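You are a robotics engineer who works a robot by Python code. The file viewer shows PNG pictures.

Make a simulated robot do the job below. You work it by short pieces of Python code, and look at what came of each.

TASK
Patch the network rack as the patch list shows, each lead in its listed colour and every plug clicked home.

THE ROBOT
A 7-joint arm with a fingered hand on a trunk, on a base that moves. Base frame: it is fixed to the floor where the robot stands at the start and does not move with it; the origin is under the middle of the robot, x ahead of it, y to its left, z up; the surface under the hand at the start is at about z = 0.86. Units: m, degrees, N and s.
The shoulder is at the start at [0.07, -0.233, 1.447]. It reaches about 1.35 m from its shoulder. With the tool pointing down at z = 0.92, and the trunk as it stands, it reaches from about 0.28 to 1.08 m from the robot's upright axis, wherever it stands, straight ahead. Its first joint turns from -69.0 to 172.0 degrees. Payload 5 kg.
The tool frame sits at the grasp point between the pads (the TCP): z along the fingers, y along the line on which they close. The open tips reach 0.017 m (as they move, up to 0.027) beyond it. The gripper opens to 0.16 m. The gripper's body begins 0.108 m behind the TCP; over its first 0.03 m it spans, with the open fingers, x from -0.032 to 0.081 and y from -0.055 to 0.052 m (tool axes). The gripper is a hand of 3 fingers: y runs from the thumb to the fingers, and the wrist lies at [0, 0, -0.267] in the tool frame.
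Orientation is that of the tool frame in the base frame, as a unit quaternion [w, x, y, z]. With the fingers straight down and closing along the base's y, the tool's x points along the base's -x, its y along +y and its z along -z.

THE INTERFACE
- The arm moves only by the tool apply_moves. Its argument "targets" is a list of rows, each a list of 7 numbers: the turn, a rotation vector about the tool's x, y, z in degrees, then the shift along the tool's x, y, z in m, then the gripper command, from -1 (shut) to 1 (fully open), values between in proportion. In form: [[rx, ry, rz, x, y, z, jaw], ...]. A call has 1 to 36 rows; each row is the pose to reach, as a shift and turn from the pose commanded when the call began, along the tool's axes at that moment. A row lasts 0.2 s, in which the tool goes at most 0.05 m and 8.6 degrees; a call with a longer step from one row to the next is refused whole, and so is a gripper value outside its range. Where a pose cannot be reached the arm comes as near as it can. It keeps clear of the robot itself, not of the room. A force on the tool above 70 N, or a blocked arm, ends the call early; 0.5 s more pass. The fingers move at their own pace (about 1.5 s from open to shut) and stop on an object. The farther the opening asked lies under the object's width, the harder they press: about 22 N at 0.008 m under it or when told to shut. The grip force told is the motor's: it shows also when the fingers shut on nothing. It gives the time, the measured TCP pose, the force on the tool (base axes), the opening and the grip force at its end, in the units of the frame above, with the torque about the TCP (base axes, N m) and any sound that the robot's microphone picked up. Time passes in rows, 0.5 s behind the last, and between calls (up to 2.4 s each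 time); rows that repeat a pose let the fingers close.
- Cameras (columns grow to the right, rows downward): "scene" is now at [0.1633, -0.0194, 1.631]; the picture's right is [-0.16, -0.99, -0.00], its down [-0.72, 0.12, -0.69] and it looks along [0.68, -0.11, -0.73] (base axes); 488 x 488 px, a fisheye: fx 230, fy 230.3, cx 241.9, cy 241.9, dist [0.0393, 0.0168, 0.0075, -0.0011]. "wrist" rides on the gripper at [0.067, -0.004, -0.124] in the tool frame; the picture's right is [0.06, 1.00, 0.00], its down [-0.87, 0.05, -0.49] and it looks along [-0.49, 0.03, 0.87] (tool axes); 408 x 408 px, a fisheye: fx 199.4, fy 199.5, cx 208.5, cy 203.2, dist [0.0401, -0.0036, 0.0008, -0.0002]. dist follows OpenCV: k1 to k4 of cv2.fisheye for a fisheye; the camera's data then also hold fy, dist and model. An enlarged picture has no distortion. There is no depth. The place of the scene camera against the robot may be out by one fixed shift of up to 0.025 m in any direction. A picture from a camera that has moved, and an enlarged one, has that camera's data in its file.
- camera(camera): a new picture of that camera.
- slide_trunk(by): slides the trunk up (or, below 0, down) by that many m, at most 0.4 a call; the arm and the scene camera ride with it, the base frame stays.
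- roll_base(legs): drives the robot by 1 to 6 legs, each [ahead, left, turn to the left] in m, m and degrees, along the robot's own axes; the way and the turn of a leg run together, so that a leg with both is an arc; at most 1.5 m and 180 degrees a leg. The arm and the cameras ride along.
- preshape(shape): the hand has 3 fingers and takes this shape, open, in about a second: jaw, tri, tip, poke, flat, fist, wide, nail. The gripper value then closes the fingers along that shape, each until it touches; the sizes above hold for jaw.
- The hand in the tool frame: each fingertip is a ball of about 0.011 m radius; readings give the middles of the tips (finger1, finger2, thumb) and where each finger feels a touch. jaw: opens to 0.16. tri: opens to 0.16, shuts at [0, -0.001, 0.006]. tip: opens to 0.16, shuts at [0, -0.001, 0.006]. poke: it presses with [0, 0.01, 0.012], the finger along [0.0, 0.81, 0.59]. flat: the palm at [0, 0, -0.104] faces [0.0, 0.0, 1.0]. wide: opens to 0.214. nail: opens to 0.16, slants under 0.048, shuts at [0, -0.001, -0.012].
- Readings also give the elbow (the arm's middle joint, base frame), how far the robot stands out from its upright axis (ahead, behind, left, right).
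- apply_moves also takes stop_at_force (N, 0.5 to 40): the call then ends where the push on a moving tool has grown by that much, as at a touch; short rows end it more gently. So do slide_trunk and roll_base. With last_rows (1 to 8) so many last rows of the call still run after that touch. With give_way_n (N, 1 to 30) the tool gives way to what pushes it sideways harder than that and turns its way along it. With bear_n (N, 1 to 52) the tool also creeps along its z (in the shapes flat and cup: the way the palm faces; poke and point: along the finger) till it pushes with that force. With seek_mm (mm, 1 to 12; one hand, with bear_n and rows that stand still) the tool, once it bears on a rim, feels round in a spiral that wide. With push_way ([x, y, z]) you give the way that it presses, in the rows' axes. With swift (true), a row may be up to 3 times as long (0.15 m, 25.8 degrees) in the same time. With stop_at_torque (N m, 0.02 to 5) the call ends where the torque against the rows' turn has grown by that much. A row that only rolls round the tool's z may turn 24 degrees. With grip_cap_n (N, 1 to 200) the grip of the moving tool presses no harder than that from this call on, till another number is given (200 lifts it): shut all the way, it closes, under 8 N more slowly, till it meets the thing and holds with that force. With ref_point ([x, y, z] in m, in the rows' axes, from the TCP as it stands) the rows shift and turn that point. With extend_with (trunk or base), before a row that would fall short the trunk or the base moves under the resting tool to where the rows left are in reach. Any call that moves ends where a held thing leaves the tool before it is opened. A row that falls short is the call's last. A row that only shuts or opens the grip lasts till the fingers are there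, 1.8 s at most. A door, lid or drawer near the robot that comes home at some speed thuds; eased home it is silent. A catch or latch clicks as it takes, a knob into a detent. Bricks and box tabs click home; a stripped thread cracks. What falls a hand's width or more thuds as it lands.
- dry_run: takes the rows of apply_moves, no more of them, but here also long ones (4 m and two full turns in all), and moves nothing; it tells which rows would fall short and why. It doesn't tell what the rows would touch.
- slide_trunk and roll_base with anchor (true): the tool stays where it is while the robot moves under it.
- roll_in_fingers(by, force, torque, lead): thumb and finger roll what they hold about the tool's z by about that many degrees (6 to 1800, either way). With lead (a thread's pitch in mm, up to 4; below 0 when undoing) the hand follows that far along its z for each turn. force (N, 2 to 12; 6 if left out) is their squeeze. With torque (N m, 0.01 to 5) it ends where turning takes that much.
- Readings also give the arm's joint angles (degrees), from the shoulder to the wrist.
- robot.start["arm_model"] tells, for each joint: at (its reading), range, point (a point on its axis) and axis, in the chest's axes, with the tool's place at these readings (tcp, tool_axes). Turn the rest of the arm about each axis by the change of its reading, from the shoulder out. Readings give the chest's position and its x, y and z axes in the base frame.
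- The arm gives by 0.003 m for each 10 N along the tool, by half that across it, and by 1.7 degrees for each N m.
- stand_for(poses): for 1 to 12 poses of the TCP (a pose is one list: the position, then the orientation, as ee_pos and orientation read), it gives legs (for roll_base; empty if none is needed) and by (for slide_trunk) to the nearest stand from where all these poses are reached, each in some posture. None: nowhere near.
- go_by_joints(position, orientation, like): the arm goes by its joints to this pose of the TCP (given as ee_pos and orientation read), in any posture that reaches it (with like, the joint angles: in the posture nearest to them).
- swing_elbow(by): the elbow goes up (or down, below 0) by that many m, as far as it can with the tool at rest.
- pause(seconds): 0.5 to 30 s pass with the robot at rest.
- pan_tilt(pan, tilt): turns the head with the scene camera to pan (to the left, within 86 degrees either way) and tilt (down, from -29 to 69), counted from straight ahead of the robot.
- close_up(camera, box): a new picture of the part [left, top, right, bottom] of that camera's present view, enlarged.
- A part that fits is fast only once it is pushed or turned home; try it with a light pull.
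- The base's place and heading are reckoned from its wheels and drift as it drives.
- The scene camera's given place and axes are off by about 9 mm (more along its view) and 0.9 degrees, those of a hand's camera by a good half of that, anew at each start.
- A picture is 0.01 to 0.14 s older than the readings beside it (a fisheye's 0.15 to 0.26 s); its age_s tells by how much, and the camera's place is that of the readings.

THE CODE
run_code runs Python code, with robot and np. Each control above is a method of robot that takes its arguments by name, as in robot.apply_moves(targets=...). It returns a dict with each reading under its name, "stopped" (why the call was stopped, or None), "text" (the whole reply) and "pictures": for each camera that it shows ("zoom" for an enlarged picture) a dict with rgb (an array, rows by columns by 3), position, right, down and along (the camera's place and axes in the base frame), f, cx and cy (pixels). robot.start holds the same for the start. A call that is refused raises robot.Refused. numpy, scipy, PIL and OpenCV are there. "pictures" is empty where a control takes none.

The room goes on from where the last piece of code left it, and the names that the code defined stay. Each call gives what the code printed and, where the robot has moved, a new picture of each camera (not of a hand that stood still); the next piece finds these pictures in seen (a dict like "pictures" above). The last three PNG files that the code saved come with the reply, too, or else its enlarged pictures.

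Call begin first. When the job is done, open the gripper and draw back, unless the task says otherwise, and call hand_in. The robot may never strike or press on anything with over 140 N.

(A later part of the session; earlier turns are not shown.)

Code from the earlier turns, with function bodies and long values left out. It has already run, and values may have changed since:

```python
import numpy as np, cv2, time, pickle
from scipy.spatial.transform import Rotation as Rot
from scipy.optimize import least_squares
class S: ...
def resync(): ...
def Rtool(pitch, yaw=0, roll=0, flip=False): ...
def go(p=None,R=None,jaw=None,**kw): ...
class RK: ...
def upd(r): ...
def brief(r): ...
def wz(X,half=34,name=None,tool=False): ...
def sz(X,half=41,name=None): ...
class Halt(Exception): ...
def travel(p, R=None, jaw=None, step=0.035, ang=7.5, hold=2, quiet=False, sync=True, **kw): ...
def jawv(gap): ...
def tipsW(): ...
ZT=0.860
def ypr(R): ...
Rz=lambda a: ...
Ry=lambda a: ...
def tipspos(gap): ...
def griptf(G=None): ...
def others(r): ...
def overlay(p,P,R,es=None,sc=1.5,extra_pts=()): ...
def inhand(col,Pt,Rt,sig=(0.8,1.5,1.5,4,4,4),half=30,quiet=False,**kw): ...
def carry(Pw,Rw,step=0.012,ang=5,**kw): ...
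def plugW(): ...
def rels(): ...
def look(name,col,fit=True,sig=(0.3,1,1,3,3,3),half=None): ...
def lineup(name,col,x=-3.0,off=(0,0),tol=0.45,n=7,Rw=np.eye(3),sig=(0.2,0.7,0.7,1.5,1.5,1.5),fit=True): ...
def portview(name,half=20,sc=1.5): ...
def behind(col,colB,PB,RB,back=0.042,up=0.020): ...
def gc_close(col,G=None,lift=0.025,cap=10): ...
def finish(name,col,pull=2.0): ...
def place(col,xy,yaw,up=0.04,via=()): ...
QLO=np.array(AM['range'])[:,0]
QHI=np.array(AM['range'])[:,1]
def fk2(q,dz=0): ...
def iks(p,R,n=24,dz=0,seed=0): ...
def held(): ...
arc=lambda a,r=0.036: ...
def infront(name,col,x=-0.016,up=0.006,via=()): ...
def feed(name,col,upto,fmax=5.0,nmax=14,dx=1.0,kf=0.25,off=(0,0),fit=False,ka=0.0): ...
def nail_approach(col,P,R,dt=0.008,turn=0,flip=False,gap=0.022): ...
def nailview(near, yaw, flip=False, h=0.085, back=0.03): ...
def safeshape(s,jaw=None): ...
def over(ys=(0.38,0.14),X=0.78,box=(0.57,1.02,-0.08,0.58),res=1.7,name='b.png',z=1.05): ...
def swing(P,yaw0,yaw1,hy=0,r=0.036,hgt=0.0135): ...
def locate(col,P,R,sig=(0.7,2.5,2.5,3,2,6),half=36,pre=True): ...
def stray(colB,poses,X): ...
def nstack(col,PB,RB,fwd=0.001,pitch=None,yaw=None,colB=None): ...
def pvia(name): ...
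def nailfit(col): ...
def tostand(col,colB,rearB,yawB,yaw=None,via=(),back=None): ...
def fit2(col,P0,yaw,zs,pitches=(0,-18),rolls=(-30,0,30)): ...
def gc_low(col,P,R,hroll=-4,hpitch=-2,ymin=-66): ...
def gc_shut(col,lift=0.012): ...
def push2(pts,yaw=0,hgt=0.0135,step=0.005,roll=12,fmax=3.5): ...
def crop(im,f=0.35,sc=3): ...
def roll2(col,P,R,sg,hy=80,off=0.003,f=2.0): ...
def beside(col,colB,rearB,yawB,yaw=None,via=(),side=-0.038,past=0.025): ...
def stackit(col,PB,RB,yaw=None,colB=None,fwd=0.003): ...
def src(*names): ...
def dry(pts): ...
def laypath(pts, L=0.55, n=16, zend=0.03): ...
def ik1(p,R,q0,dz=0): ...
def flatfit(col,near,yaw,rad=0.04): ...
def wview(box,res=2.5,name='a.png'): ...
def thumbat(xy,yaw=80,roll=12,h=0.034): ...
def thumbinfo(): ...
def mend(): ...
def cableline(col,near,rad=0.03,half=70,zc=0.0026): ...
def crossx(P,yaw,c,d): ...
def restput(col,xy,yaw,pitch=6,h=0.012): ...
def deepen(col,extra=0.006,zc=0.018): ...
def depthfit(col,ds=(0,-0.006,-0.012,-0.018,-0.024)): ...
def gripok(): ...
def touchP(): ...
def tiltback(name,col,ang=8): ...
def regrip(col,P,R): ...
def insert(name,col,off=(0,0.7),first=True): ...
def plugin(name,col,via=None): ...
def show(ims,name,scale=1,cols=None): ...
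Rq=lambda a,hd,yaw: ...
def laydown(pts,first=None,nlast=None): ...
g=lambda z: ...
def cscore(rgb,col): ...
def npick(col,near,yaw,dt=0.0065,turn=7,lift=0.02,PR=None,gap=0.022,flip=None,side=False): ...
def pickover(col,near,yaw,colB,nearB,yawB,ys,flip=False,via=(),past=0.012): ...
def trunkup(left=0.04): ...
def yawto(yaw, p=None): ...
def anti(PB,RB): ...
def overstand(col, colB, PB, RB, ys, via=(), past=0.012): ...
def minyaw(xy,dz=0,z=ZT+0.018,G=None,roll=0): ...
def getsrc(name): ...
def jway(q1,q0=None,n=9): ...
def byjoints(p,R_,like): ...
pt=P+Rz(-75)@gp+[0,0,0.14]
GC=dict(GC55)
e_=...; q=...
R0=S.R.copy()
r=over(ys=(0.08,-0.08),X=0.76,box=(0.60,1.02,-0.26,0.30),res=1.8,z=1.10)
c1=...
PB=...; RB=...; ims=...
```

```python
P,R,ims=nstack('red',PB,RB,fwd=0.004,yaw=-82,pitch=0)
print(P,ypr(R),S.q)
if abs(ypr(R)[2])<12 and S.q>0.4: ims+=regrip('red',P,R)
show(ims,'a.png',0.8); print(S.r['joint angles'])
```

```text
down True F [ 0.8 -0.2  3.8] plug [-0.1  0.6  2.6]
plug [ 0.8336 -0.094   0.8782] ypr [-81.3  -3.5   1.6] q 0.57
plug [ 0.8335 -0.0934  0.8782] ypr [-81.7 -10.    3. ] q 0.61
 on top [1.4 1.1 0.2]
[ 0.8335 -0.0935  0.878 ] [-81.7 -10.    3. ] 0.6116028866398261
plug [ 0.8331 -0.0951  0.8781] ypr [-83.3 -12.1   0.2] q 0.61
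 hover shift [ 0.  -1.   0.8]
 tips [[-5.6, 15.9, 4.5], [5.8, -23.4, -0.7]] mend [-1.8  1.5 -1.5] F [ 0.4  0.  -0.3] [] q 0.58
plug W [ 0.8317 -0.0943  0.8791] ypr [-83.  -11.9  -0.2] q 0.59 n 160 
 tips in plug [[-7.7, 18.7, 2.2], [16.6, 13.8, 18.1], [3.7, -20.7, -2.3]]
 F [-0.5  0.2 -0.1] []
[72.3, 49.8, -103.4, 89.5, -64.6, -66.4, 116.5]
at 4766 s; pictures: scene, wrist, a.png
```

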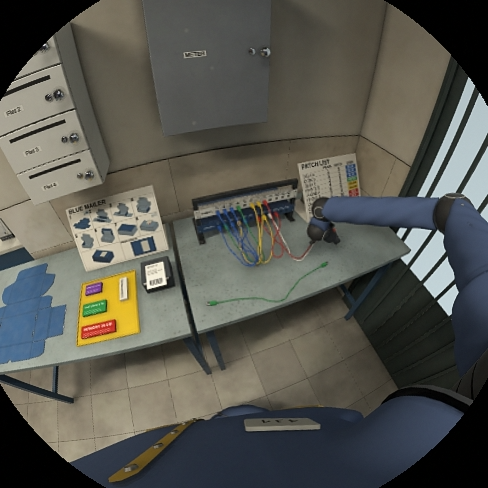

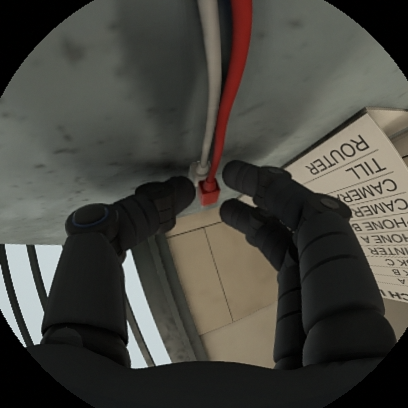

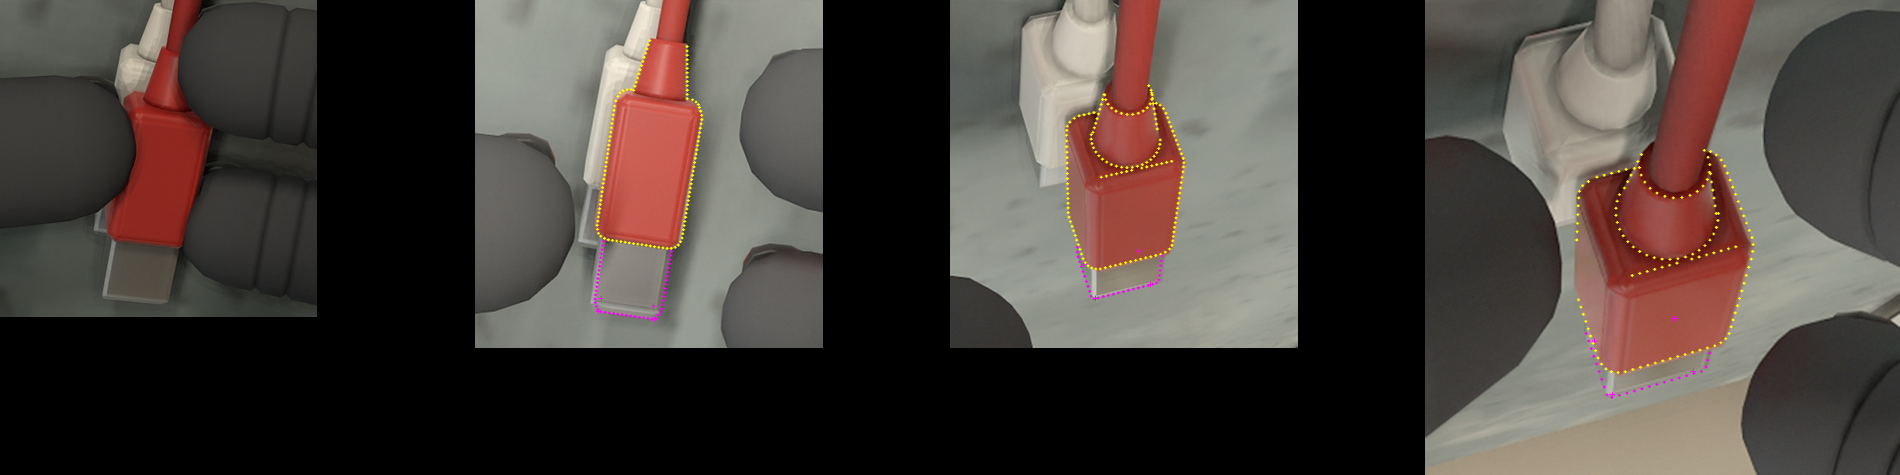

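```python
code='''
def leanhand(col,ang):
    Pw,Rw=plugW(); Rl=Rz(ypr(Rw)[0]); Q=Rl@Ry(ang)@Rl.T; c=Pw+Rw@[-0.002,-0.002,0]; resync()
    r=go(c+Q@(S.cp-c),Q@S.cR,hold=2,quiet=True,ang=2)
    S.Pt,S.Rt,im,z=inhand(col,S.R.T@(Pw-S.p),S.R.T@Rw,sig=(0.3,1.5,1.5,3,3,3)); print(' F',np.round(S.F,1),'cam z %.3f'%(S.p+S.R@[0.085,0,-0.124])[2]); return im
def gc_pinch(col,dx=0.0,cap=10):
    gp,gR,gap=griptf(GC); Pw,Rw=plugW()
    for i in range(3):
        want=tipspos(gap+0.009)@gR.T+gp+[dx,0,0]; have=(S.tips-S.Pt)@S.Rt; d=((want-have)[[0,2]]).mean(0)
        if np.abs(d).max()<0.0008: break
        go(S.cp+Rw@np.clip(d,-0.003,0.003)*0.8,hold=2,quiet=True)
        S.Pt,S.Rt,im,z=inhand(col,S.R.T@(Pw-S.p),S.R.T@Rw,sig=(0.3,1.5,1.5,2,2,2),quiet=True)
    print(' before',np.round((S.tips-S.Pt)@S.Rt*1000,1).tolist())
    r=go(jaw=jawv(0.001),hold=4,grip_cap_n=cap,quiet=True); print(' shut',brief(r),rels())
    S.Pt,S.Rt,im1,z=inhand(col,S.Pt,S.Rt,sig=(0.5,2,2,5,5,5)); print(' touch',touchP()); return im1
'''
open('h84.py','w').write(code); exec(code)
im=leanhand('red',-7)
im2=gc_pinch('red',dx=0.0005)
show([im,im2],'a.png',1.2)
```

```text
plug W [ 0.8333 -0.094   0.8798] ypr [-82.7 -11.7  -0.2] q 0.57 n 157 
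 tips in plug [[-8.0, 18.0, 2.8], [14.2, 12.9, 21.6], [3.8, -21.5, -0.4]]
 F [-0.2 -0.2 -0.1] cam z 0.879
 before [[-7.4, 18.4, 3.0], [14.9, 13.4, 21.7], [4.6, -21.0, -0.2]]
 shut p=[ 0.8281 -0.0929  0.8875] F=[-0.   0.1  0.2] M=[-0.03 -0.02 -0.01] gap=0.0020 g=5.0 elbY=-0.07 stop=None [[-4.6, -3.8, 2.3], None, [3.9, 9.1, 3.5]]
plug W [ 0.8366 -0.0933  0.8787] ypr [-76.9  -5.9  -8.3] q 0.57 n 54 
 tips in plug [[-6.2, 10.0, 0.4], [10.0, -8.4, 18.6], [1.6, -17.2, 0.5]]
 touch [[-1.6, 5.6, 0.7], None, [2.1, -6.8, 0.2]]
at 4772 s; pictures: scene, wrist, a.png
```

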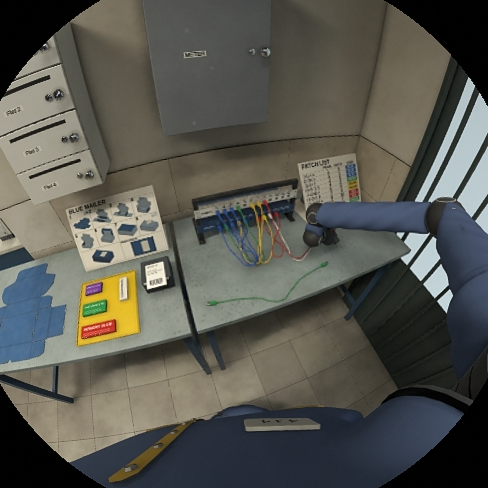

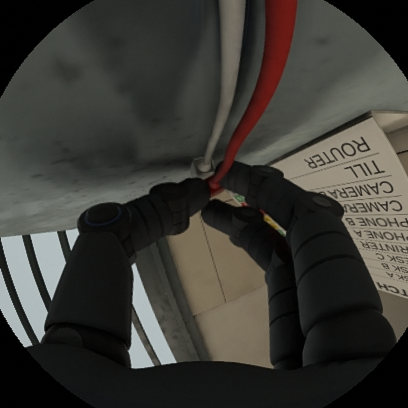

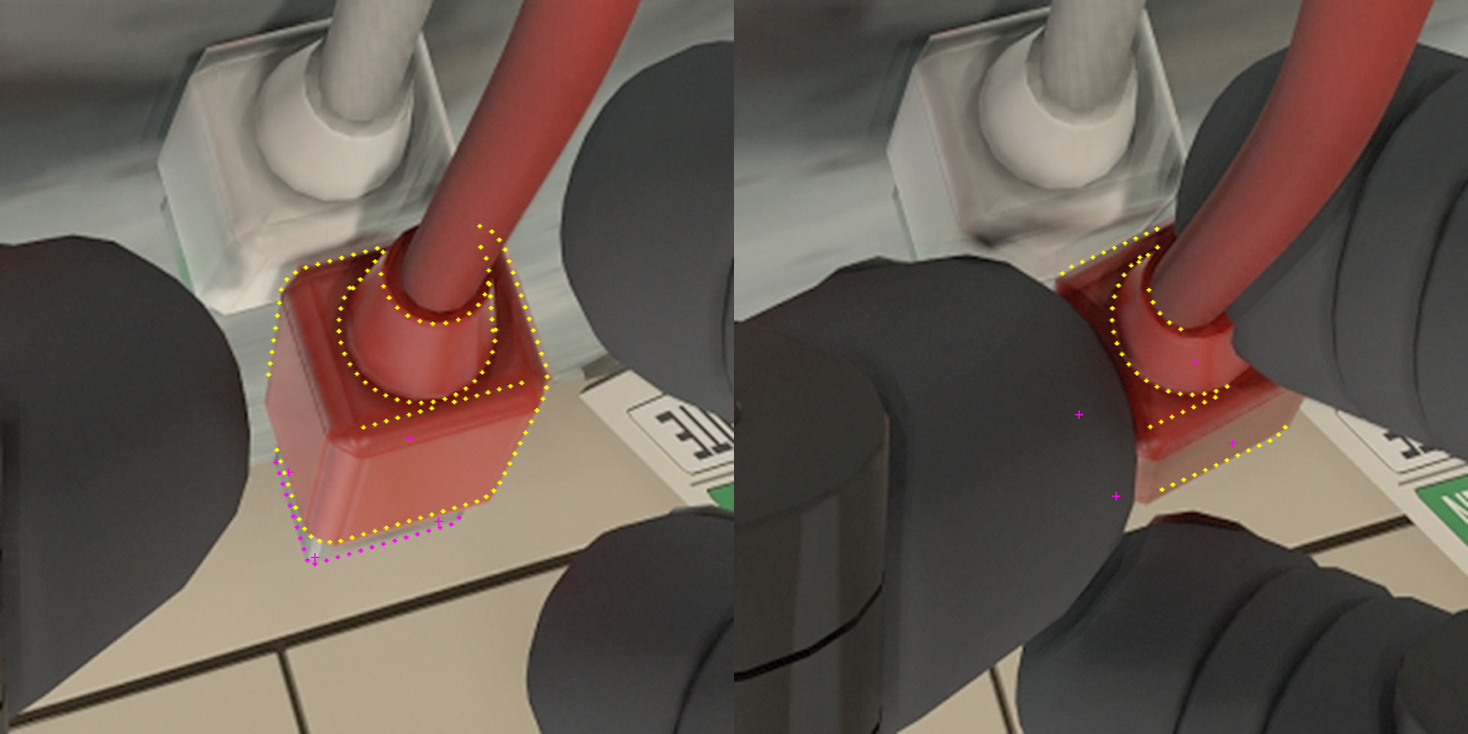

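```python
r=go(hold=3,quiet=True); print(brief(r),rels())
r=go(S.cp+[0,0,0.02],step=0.007,hold=2,quiet=True); print(' lifted',brief(r),rels())
S.Pt,S.Rt,im2,z=inhand('red',S.Pt,S.Rt,sig=(0.5,2,2,5,5,5))
r=go(jaw=jawv(0.001),hold=3,grip_cap_n=15,quiet=True); print(brief(r),rels())
S.Pt,S.Rt,im3,z=inhand('red',S.Pt,S.Rt,sig=(0.5,2,2,5,5,5)); print(touchP(),gripok())
show([im2,im3],'a.png',1.2)
```

```text
p=[ 0.8281 -0.0929  0.8876] F=[-0.1  0.3  0.2] M=[ 0.02 -0.01  0.  ] gap=0.0014 g=6.3 elbY=-0.07 stop=None [[-4.8, -4.3, 3.2], None, [3.3, 8.6, 3.2]]
 lifted p=[ 0.8275 -0.0928  0.9078] F=[-0.1  0.1 -0.4] M=[-0.02  0.02  0.01] gap=0.0016 g=6.5 elbY=-0.08 stop=None [[-4.2, -3.2, 2.4], None, [3.7, 8.8, 2.9]]
plug W [ 0.8359 -0.0934  0.899 ] ypr [-75.   -6.2 -12.3] q 0.68 n 51 
 tips in plug [[-5.7, 9.2, 0.5], [10.7, -9.7, 18.5], [0.9, -17.2, -0.5]]
p=[ 0.8276 -0.0929  0.9076] F=[-0.  -0.4 -0.2] M=[ 0.    0.   -0.04] gap=0.0005 g=9.4 elbY=-0.08 stop=None [[-4.0, -4.1, 2.0], None, [3.0, 9.1, 3.1]]
plug W [ 0.8362 -0.0935  0.8987] ypr [-75.7  -6.8 -13.5] q 0.70 n 51 
 tips in plug [[-4.5, 9.5, 0.2], [10.8, -11.1, 17.4], [1.1, -17.4, -0.9]]
[[-0.6, 5.0, -0.4], None, [1.9, -7.4, 0.5]] True
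at 4775 s; pictures: scene, wrist, a.png
```

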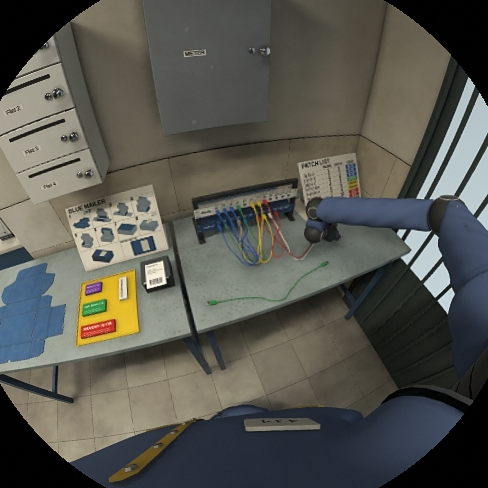

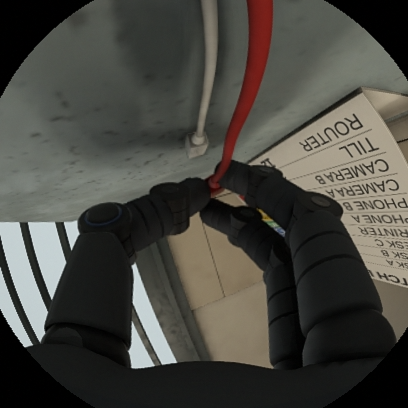

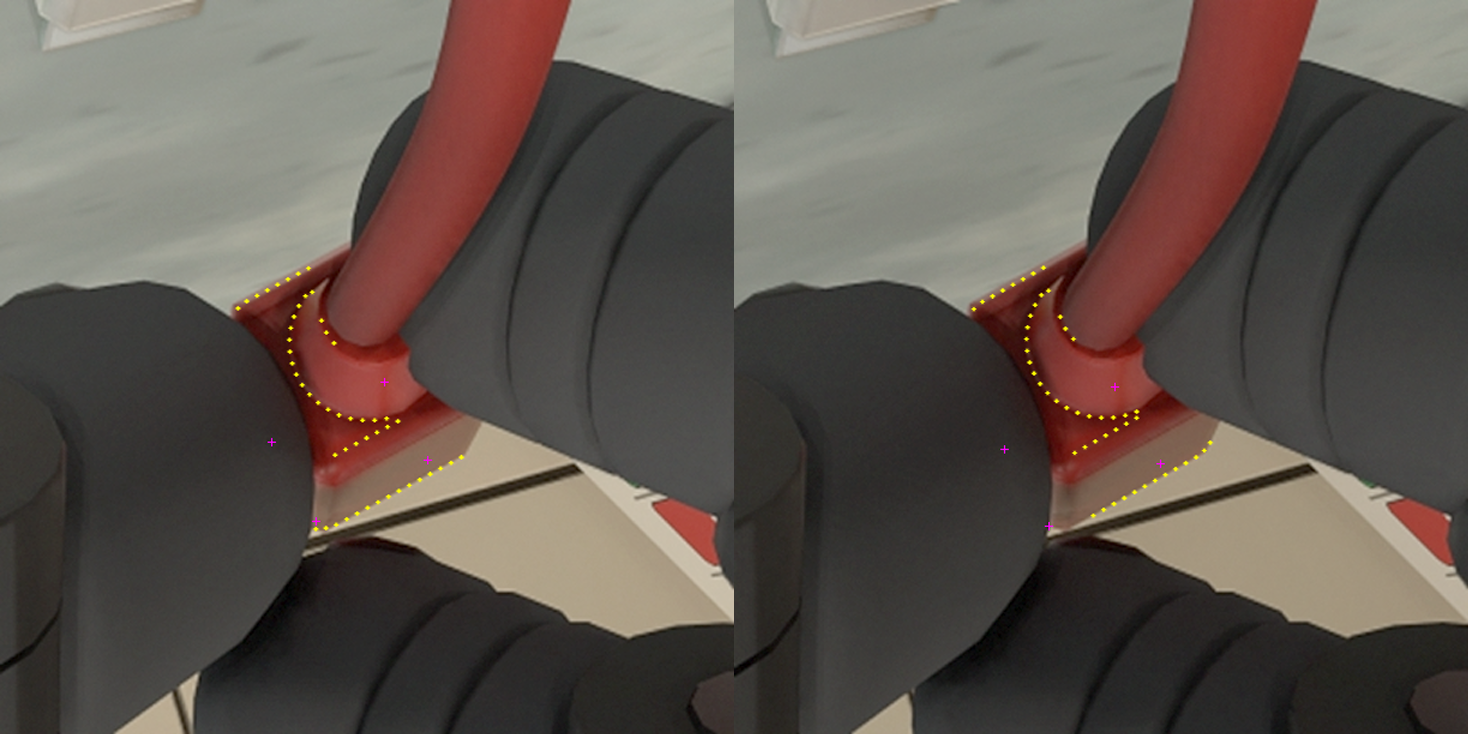

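```python
infront('P9','red',via=[(0.835,-0.07,0.98,-65),(0.84,0.0,1.10,-42),(0.86,0.08,1.14,-15),(0.88,0.13,1.10,0),(0.89,0.135,1.03,0)])
print(gripok(),np.round((S.tips-S.Pt)@S.Rt*1000,1).tolist(),touchP())
show([S.im],'a.png',1.2)
```

```text
front [-16.1  -2.3   0.7] [-0.9 -0.5 -1.3] p=[0.945  0.1599 1.0208] F=[ 0.  -0.1 -0.3] M=[-0.04 -0.03  0.05] gap=0.0002 g=15.4 elbY=-0.14 stop=None [[-5.4, -3.4, 5.3], None, [-1.9, 5.2, 3.5]] q 0.45
True [[-6.5, 7.1, -0.8], [10.4, -10.7, 16.3], [0.8, -12.8, 1.3]] [[1.0, 3.6, -2.0], None, [4.8, -8.1, 3.6]]
at 4790 s; pictures: scene, wrist, a.png
```

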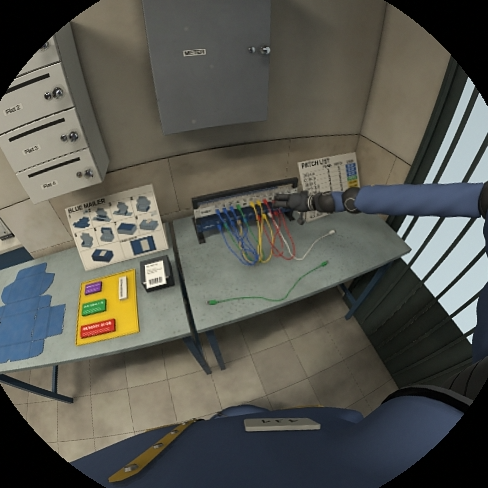

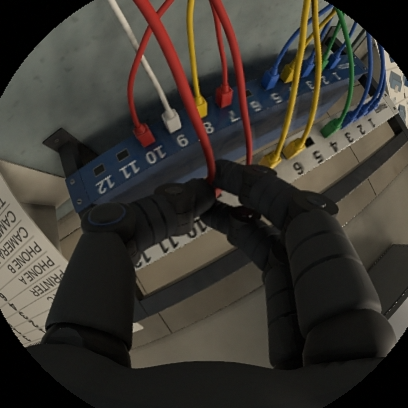

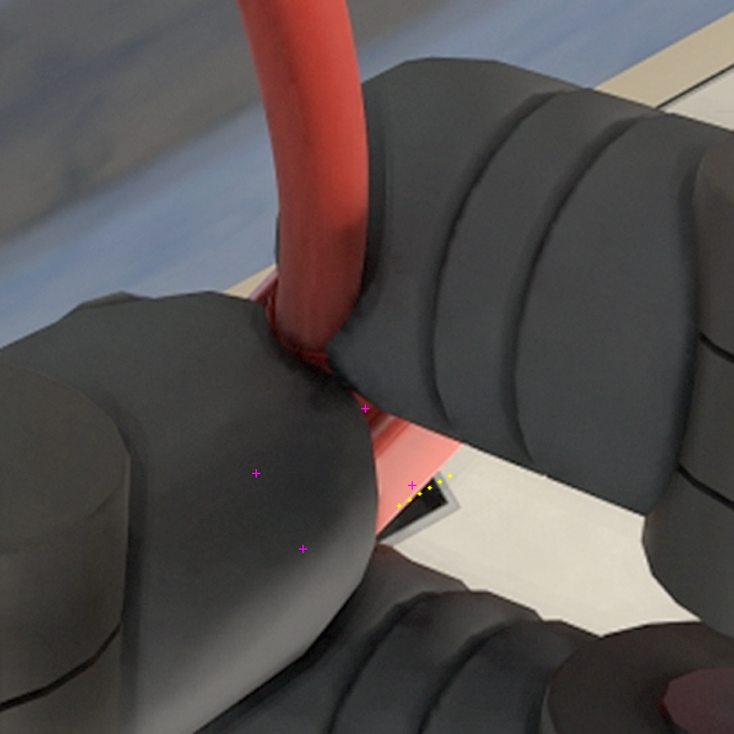

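```python
Pw,Rw=plugW()
z=sz(Pw+[0.02,0,0],14); print(z['rgb'].shape)
o=overlay(z,Pw,Rw)
show([z,o,wz(S.Pt,18,tool=True)],'a.png',1.3); print(brief(S.r),rels())
```

```text
(488, 488, 3)
p=[0.945  0.1599 1.0208] F=[ 0.  -0.1 -0.3] M=[-0.04 -0.03  0.05] gap=0.0002 g=15.4 elbY=-0.14 stop=None [[-5.4, -3.4, 5.3], None, [-1.9, 5.2, 3.5]]
at 4790 s; pictures: a.png
```

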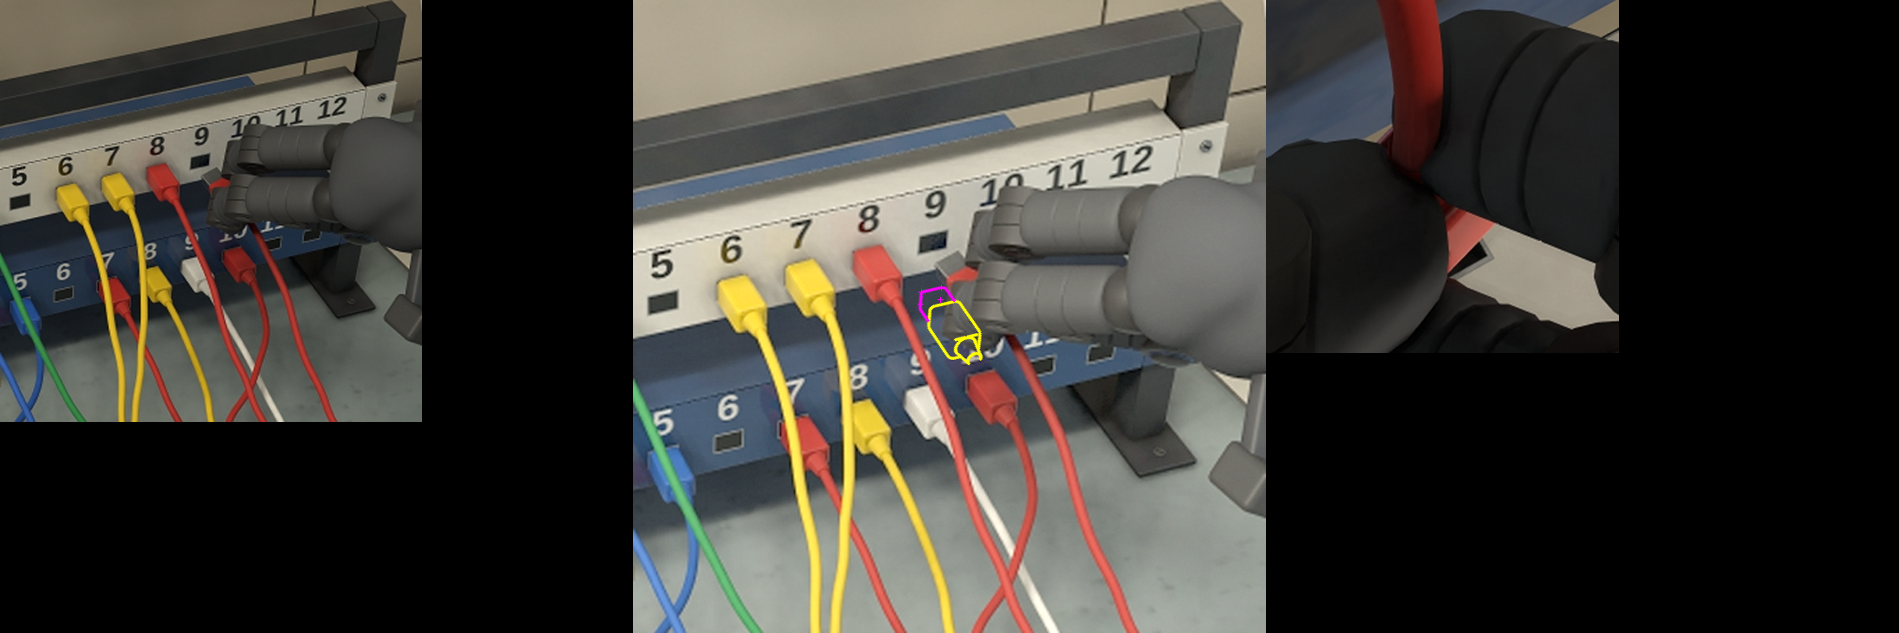

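```python
R0=S.R.copy()
travel([0.89,0.12,1.01],R0,step=0.008,quiet=True,hold=0)
travel([0.83,0.03,0.96],Rz(-40)@R0,step=0.008,ang=3,quiet=True,hold=0)
travel([0.745,-0.05,0.905],Rz(-80)@R0,step=0.008,ang=3,quiet=True)
print(brief(S.r),rels(),np.round(tipsW(),3).tolist(),np.round(S.p+S.R@[0.085,0,-0.124],3))
h=tipsW()[[0,2],2].min()-ZT
r=go(S.cp+[0,0,0.016-h],step=0.004,hold=2,quiet=True); print(brief(r),np.round(tipsW(),3).tolist())
r=go(jaw=jawv(0.03),hold=3,quiet=True); print(others(r))
go(S.cp+[0,0,0.06],step=0.01,hold=1,quiet=True)
travel([0.75,-0.02,1.02],Rtool(0,yaw=-40),quiet=True)
r=over(ys=(0.08,-0.08),X=0.76,box=(0.60,1.02,-0.26,0.30),res=1.8,z=1.10)
```

```text
p=[ 0.7441 -0.0489  0.9042] F=[0.1 0.  0. ] M=[-0.02  0.02 -0.03] gap=0.0002 g=15.0 elbY=-0.13 stop=None [[-4.2, -2.4, 6.4], None, [-2.3, 4.2, 2.8]] [[0.759, -0.042, 0.897], [0.745, -0.061, 0.914], [0.741, -0.052, 0.899]] [0.715 0.099 0.912]
p=[ 0.7446 -0.0479  0.8846] F=[ 0.1 -0.3 -0.5] M=[ 0.02 -0.04  0.03] gap=0.0002 g=14.8 elbY=-0.12 stop=None [[0.76, -0.041, 0.877], [0.745, -0.06, 0.895], [0.741, -0.051, 0.88]]
[]
p=[ 0.7476 -0.0296  1.0004] F=[-0.8 -0.1  0.3] M=[-0.01  0.02  0.  ] gap=0.0313 g=0.0 elbY=0.29 stop=None ['out of reach, approached as far as the arm can: row 5 (row 5: joint 6 at its end (1 is at the shoulder); short by 0.006 m and 5.0 degrees)']
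Traceback (most recent call last):
  File "code357", line 10, in <module>
    travel([0.75,-0.02,1.02],Rtool(0,yaw=-40),quiet=True)
    ~~~~~~^^^^^^^^^^^^^^^^^^^^^^^^^^^^^^^^^^^^^^^^^^^^^^^
Halt: fell short
at 4815 s; pictures: scene, wrist
```

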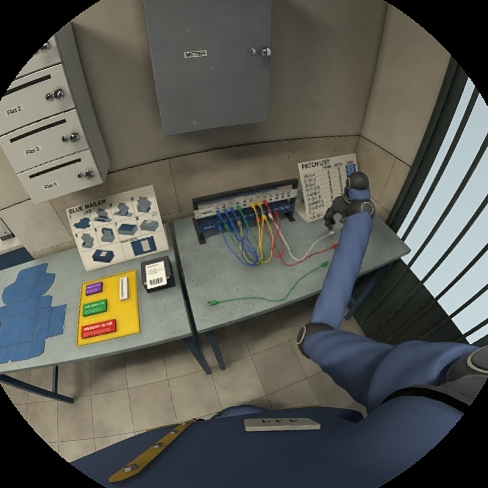

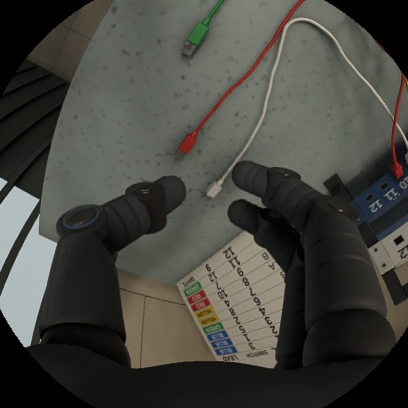

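```python
resync(); print(S.r['joint angles'],S.elbow)
Rn=Rtool(25,yaw=-40)
travel([0.72,-0.02,1.08],S.R,quiet=True); print(S.r['joint angles'],S.elbow)
pt=np.array([0.70,0.02,1.10])
q,e_,el=ik1(pt,Rtool(0,yaw=-40),np.array([95,55,-118,90,-65,0,60.])); print(np.round(q),e_)
jway(q)
```

```text
[25.8, 1.6, 30.8, 105.8, -25.3, -115.5, -55.3] [0.3747 0.293  0.9701]
p=[ 0.745  -0.0282  1.0125] F=[ 0.5 -0.3 -0.3] M=[-0.03  0.   -0.02] gap=0.0313 g=0.0 elbY=0.22 stop=None ['out of reach, approached as far as the arm can: row 1 (row 1: joint 6 at its end (1 is at the shoulder); short by 0.017 m and 0.0 degrees)']
Traceback (most recent call last):
  File "code358", line 3, in <module>
    travel([0.72,-0.02,1.08],S.R,quiet=True); print(S.r['joint angles'],S.elbow)
    ~~~~~~^^^^^^^^^^^^^^^^^^^^^^^^^^^^^^^^^^
Halt: fell short
at 4816 s; pictures: scene, wrist
```

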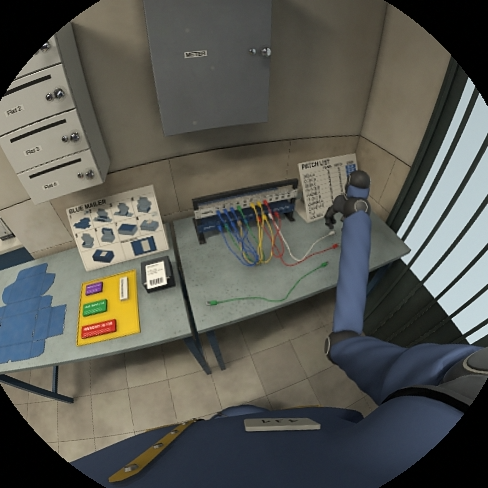

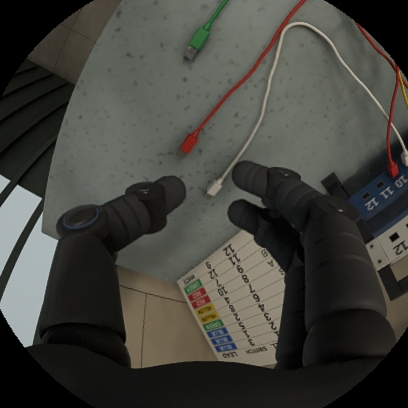

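```python
resync(); print(S.r['joint angles'],S.elbow)
r=upd(robot.swing_elbow(by=0.15)); resync(); print(brief(r),S.r['joint angles'],S.elbow,others(r))
```

```text
[21.5, 10.5, 18.3, 107.3, 2.3, -115.6, -69.0] [0.3227 0.2244 0.9606]
p=[ 0.745  -0.0283  1.0124] F=[ 0.   0.3 -0.5] M=[0.03 0.01 0.  ] gap=0.0313 g=0.1 elbY=0.22 stop=None [21.5, 10.5, 18.3, 107.2, 2.2, -115.6, -69.0] [0.3227 0.2244 0.9606] ['out of reach, approached as far as the arm can: row 1']
at 4817 s; pictures: scene, wrist
```

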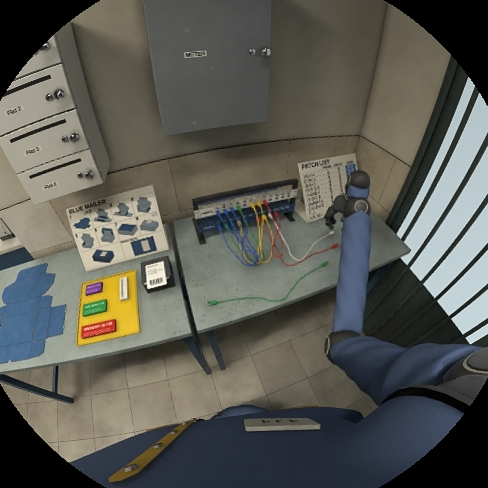

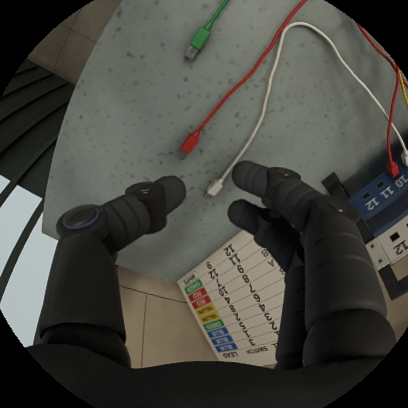

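```python
print(ypr(S.R@Rtool(0).T),S.r['trunk travel left (down, up)'])
q0=np.array(S.r['joint angles'])
pt=np.array([0.72,-0.02,1.09]); Rn=Rtool(25,yaw=-30)
print(np.round(Rn[:,2],2))
q1,e_,el=ik1(pt,Rn,np.array([30,45,-30,110,-10,-70,-20.])); print(np.round(q1),e_)
jway(q1)
```

```text
[-54.1 -14.5   4.6] [-0.851, 0.089]
[ 0.37 -0.21 -0.91]
[ 66.  70. -64. 113. -83. -28.  58.] 0.014733799457232978
[ 0.74  -0.026  1.016] [ 0.21 -0.16 -0.96] elbow [0.32 0.22 0.96] wrist [0.68 0.02 1.27]
[ 0.833 -0.045  1.136] [ 0.41 -0.43 -0.81] elbow [0.35 0.15 1.  ] wrist [0.73 0.07 1.35]
[ 0.909 -0.022  1.244] [ 0.61 -0.53 -0.59] elbow [0.37 0.09 1.05] wrist [0.75 0.12 1.4 ]
[0.959 0.03  1.312] [ 0.77 -0.5  -0.41] elbow [0.38 0.03 1.11] wrist [0.75 0.16 1.42]
[0.982 0.083 1.328] [ 0.86 -0.37 -0.34] elbow [ 0.37 -0.03  1.17] wrist [0.75 0.18 1.42]
[0.973 0.111 1.294] [ 0.88 -0.24 -0.4 ] elbow [ 0.35 -0.08  1.23] wrist [0.74 0.18 1.4 ]
[0.929 0.1   1.227] [ 0.81 -0.17 -0.56] elbow [ 0.32 -0.12  1.28] wrist [0.71 0.15 1.38]
[0.845 0.051 1.151] [ 0.64 -0.17 -0.75] elbow [ 0.28 -0.15  1.34] wrist [0.67 0.1  1.35]
[ 0.72 -0.02  1.09] [ 0.37 -0.21 -0.91] elbow [ 0.23 -0.17  1.38] wrist [0.62 0.04 1.33]
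at 4817 s; pictures: none, as the robot has not moved
```

```python
travel([0.73,-0.02,1.04],Rtool(40,yaw=-30),quiet=True); print(S.r['joint angles'],S.elbow)
for i in range(3):
    r=upd(robot.swing_elbow(by=0.15)); resync(); print(S.r['joint angles'],S.elbow,others(r))
    if S.elbow[2]>1.3: break
```

```text
[13.1, 0.4, 26.8, 121.1, -5.5, -93.1, -93.0] [0.2649 0.3275 0.9222]
[28.1, -12.2, 52.2, 118.9, -70.4, -96.9, -58.3] [0.4036 0.4165 0.9834] ['out of reach, approached as far as the arm can: row 1']
[28.3, -12.3, 52.3, 118.8, -70.1, -97.4, -58.6] [0.4084 0.4141 0.9858] ['out of reach, approached as far as the arm can: row 1']
[28.3, -12.3, 52.3, 118.8, -70.0, -97.4, -58.6] [0.4084 0.4141 0.9858] ['out of reach, approached as far as the arm can: row 1']
at 4821 s; pictures: scene, wrist
```

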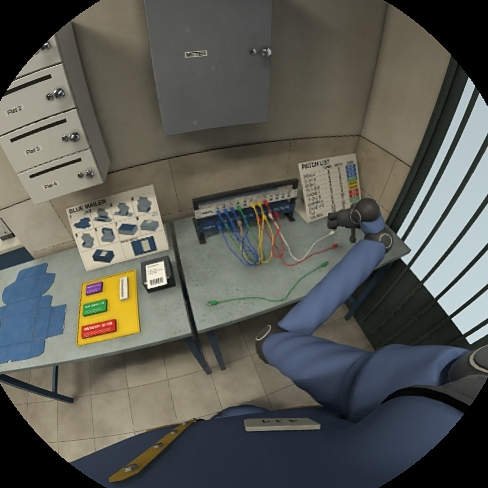

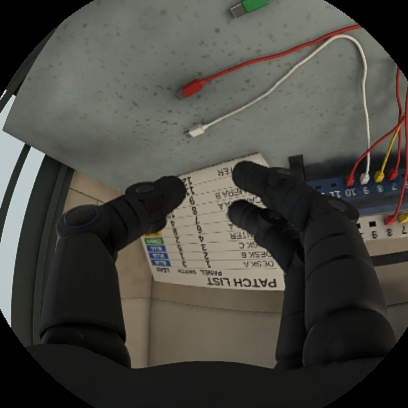

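```python
code='''
def ikfix(p,R_,q0,q3):
    def f(q):
        a,b,_=fk2(q); return np.r_[(a-p)*1000,np.degrees(Rot.from_matrix(R_.T@b).as_rotvec())*3,(q[2]-q3)*0.5,(q-q0)*1e-2]
    o=least_squares(f,np.clip(q0,QLO+1.1,QHI-1.1),bounds=(QLO+1,QHI-1),max_nfev=100); return o.x,np.linalg.norm(o.fun[:6]),fk2(o.x)[2][3]
'''
open('h85.py','w').write(code); exec(code)
pt=np.array([0.73,-0.02,1.05]); Rn=Rtool(40,yaw=-10)
q=np.array(S.r['joint angles']); QS=[]
for q3 in (35,15,-10,-35,-60,-85,-105):
    qn,e_,el=ikfix(pt,Rn,q,q3); mid=fk2((q+qn)/2)[0]; print(np.round(qn),round(e_,1),np.round(el,2),'mid',np.round(mid,3)); q=qn; QS.append(q)
```

```text
[  23.   -6.   35.  118.   24. -102. -150.] 0.0 [0.36 0.37 0.96] mid [ 0.73  -0.033  1.058]
[  17.   11.   15.  116.   70. -107. -169.] 0.0 [0.28 0.22 0.95] mid [ 0.731 -0.026  1.058]
[  16.   20.    7.  115.   83. -111. -171.] 2.7 [0.25 0.15 0.97] mid [ 0.731 -0.02   1.052]
[  16.   22.    5.  115.   83. -111. -169.] 5.9 [0.25 0.14 0.97] mid [ 0.73  -0.019  1.051]
[  16.   24.    3.  115.   83. -112. -166.] 9.3 [0.24 0.12 0.98] mid [ 0.73  -0.018  1.052]
[  16.   26.    1.  115.   83. -112. -164.] 12.8 [0.24 0.11 0.98] mid [ 0.731 -0.018  1.052]
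[  16.   27.   -1.  115.   83. -112. -162.] 15.7 [0.24 0.09 0.99] mid [ 0.731 -0.017  1.053]
at 4821 s; pictures: none, as the robot has not moved
```

```python
pt=np.array([0.75,-0.02,1.07]); Rn=Rtool(65,yaw=-30)
q=np.array(S.r['joint angles']); QS=[]
for q3 in (45,25,5,-15,-35,-60,-85,-105):
    qn,e_,el=ikfix(pt,Rn,q,q3); mid=fk2((q+qn)/2)[0]; print(np.round(qn),round(e_,1),np.round(el,2),'mid',np.round(mid,3)); q=qn; QS.append(q)
```

```text
[  18.  -21.   45.  123.  -13.  -63. -113.] 0.0 [0.33 0.52 0.96] mid [0.766 0.009 1.062]
[  4.  -0.  25. 123.  -8. -62. -87.] 0.0 [0.18 0.35 0.9 ] mid [ 0.748 -0.034  1.082]
[ -4.  30.   5. 123.   0. -61. -56.] 0.0 [0.06 0.09 0.98] mid [ 0.756 -0.026  1.086]
[ -1.  56. -15. 123.   7. -62. -31.] 0.0 [ 0.06 -0.08  1.14] mid [ 0.761 -0.01   1.079]
[ 11.  69. -35. 123.  10. -62. -17.] 0.0 [ 0.09 -0.14  1.25] mid [ 0.757 -0.01   1.072]
[ 31.  75. -60. 123.  12. -63.  -8.] 0.0 [ 0.12 -0.17  1.32] mid [ 0.755 -0.012  1.071]
[ 53.  77. -85. 123.  13. -63.  -2.] 0.0 [ 0.14 -0.18  1.36] mid [ 0.753 -0.016  1.07 ]
[  71.   77. -105.  123.   14.  -63.    2.] 0.0 [ 0.16 -0.18  1.4 ] mid [ 0.751 -0.018  1.07 ]
at 4821 s; pictures: none, as the robot has not moved
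```

```python
travel(pt,Rn,quiet=True); print(S.r['joint angles'])
for q in QS[1:]:
    byjoints(pt,Rn,q)
    if np.linalg.norm(S.p-pt)>0.02 or S.r['stopped']: raise Halt('hop')
travel([0.76,0.0,1.10],Rtool(10),quiet=True); print(S.r['joint angles'],S.elbow)
```

```text
[-4.3, 31.4, 4.1, 123.8, 2.0, -61.5, -56.2]
p=[ 0.7504 -0.0208  1.07  ] F=[-0.2 -0.3 -0.7] M=[-0.04 -0.    0.03] gap=0.0313 g=0.0 elbY=-0.05 stop=None [-3.3, 51.1, -9.5, 123.9, 6.1, -61.9, -36.5]
p=[ 0.7504 -0.0208  1.0699] F=[0.4 0.9 0.2] M=[-0.01  0.06  0.03] gap=0.0313 g=0.1 elbY=-0.05 stop=None [-3.3, 51.1, -9.4, 123.9, 6.0, -61.8, -36.4]
p=[ 0.7503 -0.0203  1.07  ] F=[-0.1 -0.2 -0.7] M=[-0.01 -0.01 -0.04] gap=0.0313 g=0.0 elbY=-0.08 stop=None [-1.5, 56.4, -14.7, 123.9, 7.8, -62.1, -31.4]
p=[ 0.7503 -0.0209  1.0701] F=[ 0.9  0.9 -0.6] M=[-0.02 -0.01 -0.02] gap=0.0313 g=0.1 elbY=-0.14 stop=None [9.5, 68.4, -33.7, 123.8, 12.3, -62.9, -19.4]
p=[ 0.7506 -0.021   1.0701] F=[-0.4  0.3 -0.9] M=[-0.02  0.03 -0.01] gap=0.0313 g=0.0 elbY=-0.17 stop=None [29.1, 75.0, -58.0, 123.9, 13.0, -63.6, -9.5]
p=[ 0.7505 -0.0215  1.0707] F=[-0.6  1.   0.3] M=[-0.03  0.03 -0.04] gap=0.0313 g=0.1 elbY=-0.18 stop=None [49.4, 77.0, -81.4, 123.7, 14.2, -63.8, -4.4]
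p=[ 0.7492 -0.0198  1.0693] F=[-0.3 -0.6 -0.4] M=[-0.02  0.   -0.02] gap=0.0313 g=0.0 elbY=-0.18 stop=None [65.6, 77.1, -99.8, 123.8, 15.1, -64.1, -0.8]
[88.6, 64.1, -87.6, 100.3, -82.1, -5.1, 25.8] [ 0.3017 -0.1512  1.4548]
at 4841 s; pictures: scene, wrist
```

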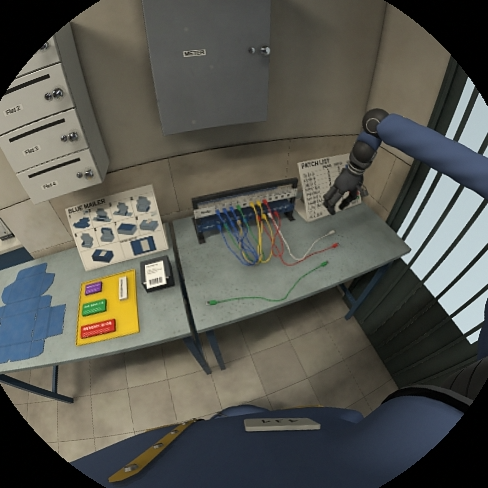

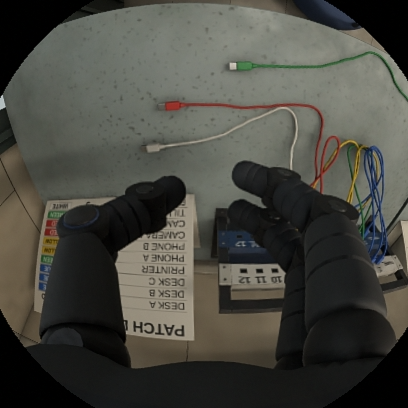

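```python
PB,RB,ims=pickover('red',(0.757,-0.066),-90,'white',(0.831,-0.103),-85,-82,flip=False,via=[(0.765,-0.02,ZT+0.09,-85),(0.80,-0.03,ZT+0.09,-78)],past=0.004)
show(ims,'a.png',0.9)
```

```text
plug [ 0.8325 -0.09    0.8663] ypr [-82.7   0.1   0. ] q [0.73 0.57]
plug [ 0.7523 -0.0512  0.8662] ypr [-85.9  -2.9  -1.2] q [0.74 0.69]
plug [ 0.7534 -0.0524  0.8671] ypr [-85.5  -3.7  -1.1] q 0.60
 down True F [-0.3 -0.2  2.2] [ 9.9  9.9 11.5]
 lifted p=[ 0.7524 -0.0568  0.877 ] F=[-0.2  0.1 -0.2] M=[ 0.02 -0.01 -0.01] gap=0.0073 g=10.0 elbY=-0.12 stop=None [[-1.5, -5.9, 5.6], [0.7, -8.1, -0.2], [-1.6, 8.7, 1.6]]
plug W [ 0.7522 -0.0509  0.885 ] ypr [-85.   -5.6   0.7] q 0.56 n 109 
 tips in plug [[-9.5, 9.1, 5.4], [19.4, 15.2, 2.4], [7.6, -16.0, 5.1]]
 in hand [-81.9  -2.6   0.2] q [0.57 0.55] [[-8.8, 9.2, 5.9], [19.9, 15.2, 1.7], [8.2, -16.0, 5.0]]
plug [ 0.833  -0.0904  0.8673] ypr [-82.6  -0.1   1.3] q 0.38
 stand [ 0.8325 -0.09    0.8665] [ 0.8331 -0.0907  0.8662] [-82.7   0.1   0. ] [-82.6  -0.1   1.3]
at 4871 s; pictures: scene, wrist, a.png
```

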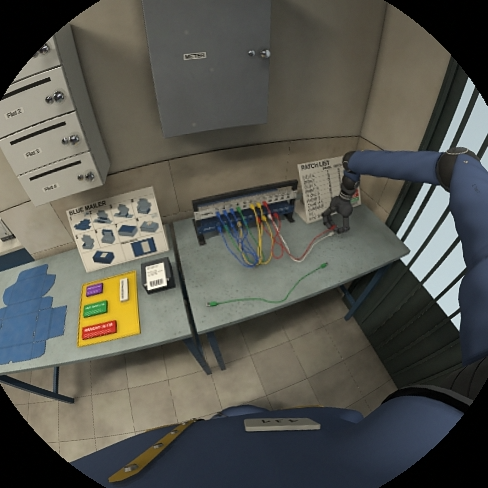

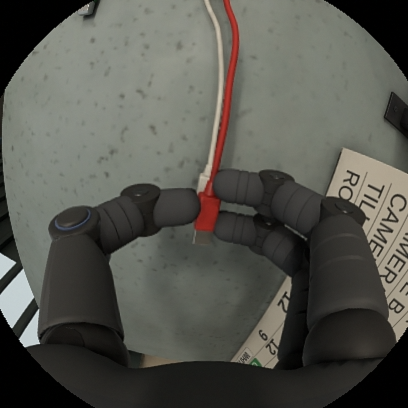

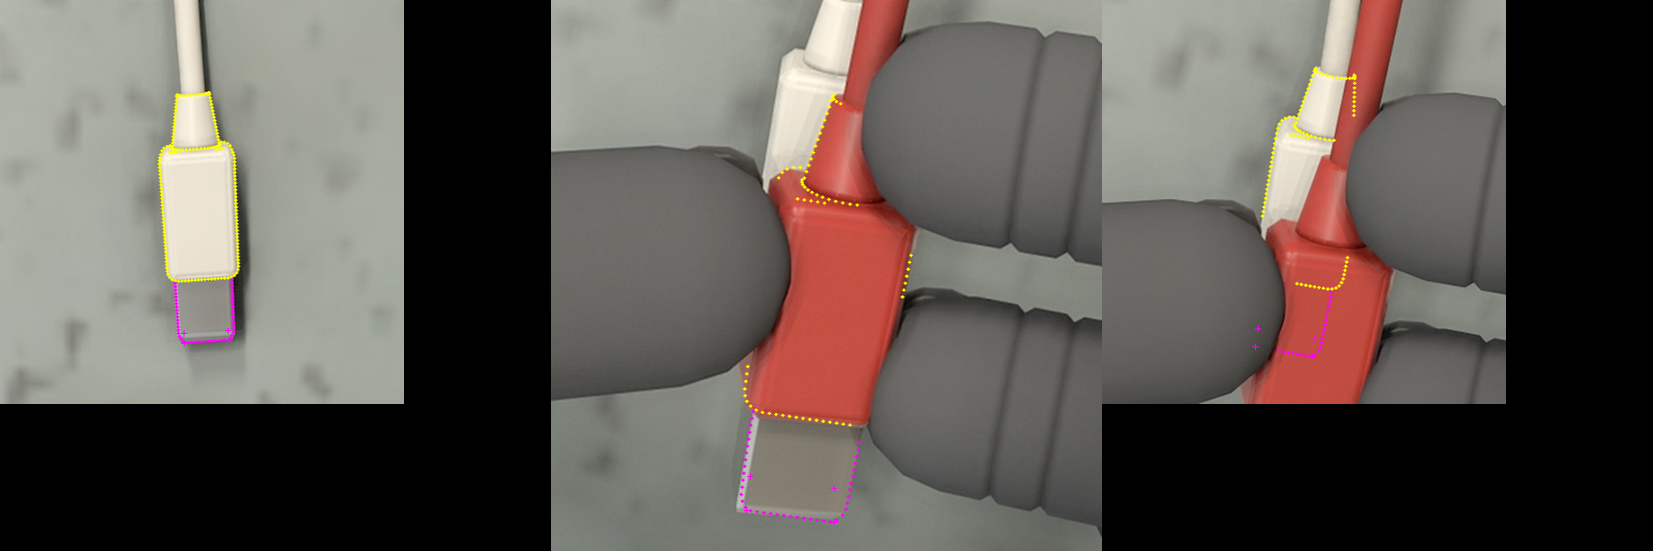

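```python
Pw,Rw=plugW()
carry(Pw+[0,0.025,0.07],Rz(-82)@Ry(10),step=0.01,hold=0)
carry(Pw+[0,0.04,0.085],Rz(-82)@Ry(32),step=0.008,hold=4)
carry(Pw+[0,0.01,0.03],Rz(-82)@Ry(15),step=0.008,hold=0)
carry(Pw,Rz(-82),step=0.008,hold=2)
PB,RB,i2=overstand('red','white',PB,RB,-82,past=0.0)
show(i2,'b.png',0.8)
P,R,ims=nstack('red',PB,RB,fwd=0.003,yaw=-82,pitch=2)
print(P,ypr(R),S.q); S.top=(P,R)
if abs(ypr(R)[2])<12 and S.q>0.4: ims+=regrip('red',P,R)
show(ims,'a.png',0.8); print(S.r['joint angles'])
```

```text
in hand [-82.2  -1.4  -0.9] q [0.57 0.54] [[-8.8, 9.1, 6.6], [19.8, 15.3, 1.8], [8.4, -16.0, 4.8]]
plug [ 0.8317 -0.0897  0.8659] ypr [-82.2   0.5   1.2] q 0.37
 stand [ 0.8331 -0.0907  0.8662] [ 0.8317 -0.0896  0.8662] [-82.6   0.    0. ] [-82.2   0.5   1.2]
 down True F [ 0.  -0.2  1.8] plug [ 0.1 -0.8  1.5]
plug [ 0.8326 -0.093   0.8792] ypr [-81.3  -1.8   1.1] q 0.59
plug [ 0.8327 -0.093   0.8791] ypr [-81.3  -2.2   1.2] q 0.61
 on top [ 0.6 -0.5  0.3]
[ 0.8327 -0.0931  0.8788] [-81.3  -2.2   1.2] 0.6058721962565949
plug [ 0.8313 -0.0939  0.8781] ypr [-83.  -10.2  -0.3] q 0.59
 hover shift [-0.  -1.6 -0.5]
 tips [[-5.3, 17.0, 4.6], [6.4, -22.7, 1.9]] mend [-2.3  0.6 -2.9] F [-0.2 -0.3  0.2] [] q 0.59
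plug W [ 0.8316 -0.0932  0.8783] ypr [-83.  -10.3  -0.8] q 0.58 n 168 
 tips in plug [[-6.7, 17.1, 1.1], [15.6, 12.7, 20.9], [4.8, -22.7, -2.0]]
 F [-0.5  0.2  0.2] []
[69.7, 50.6, -101.4, 89.6, -59.9, -68.1, 111.9]
at 4903 s; pictures: scene, wrist, b.png, a.png
```

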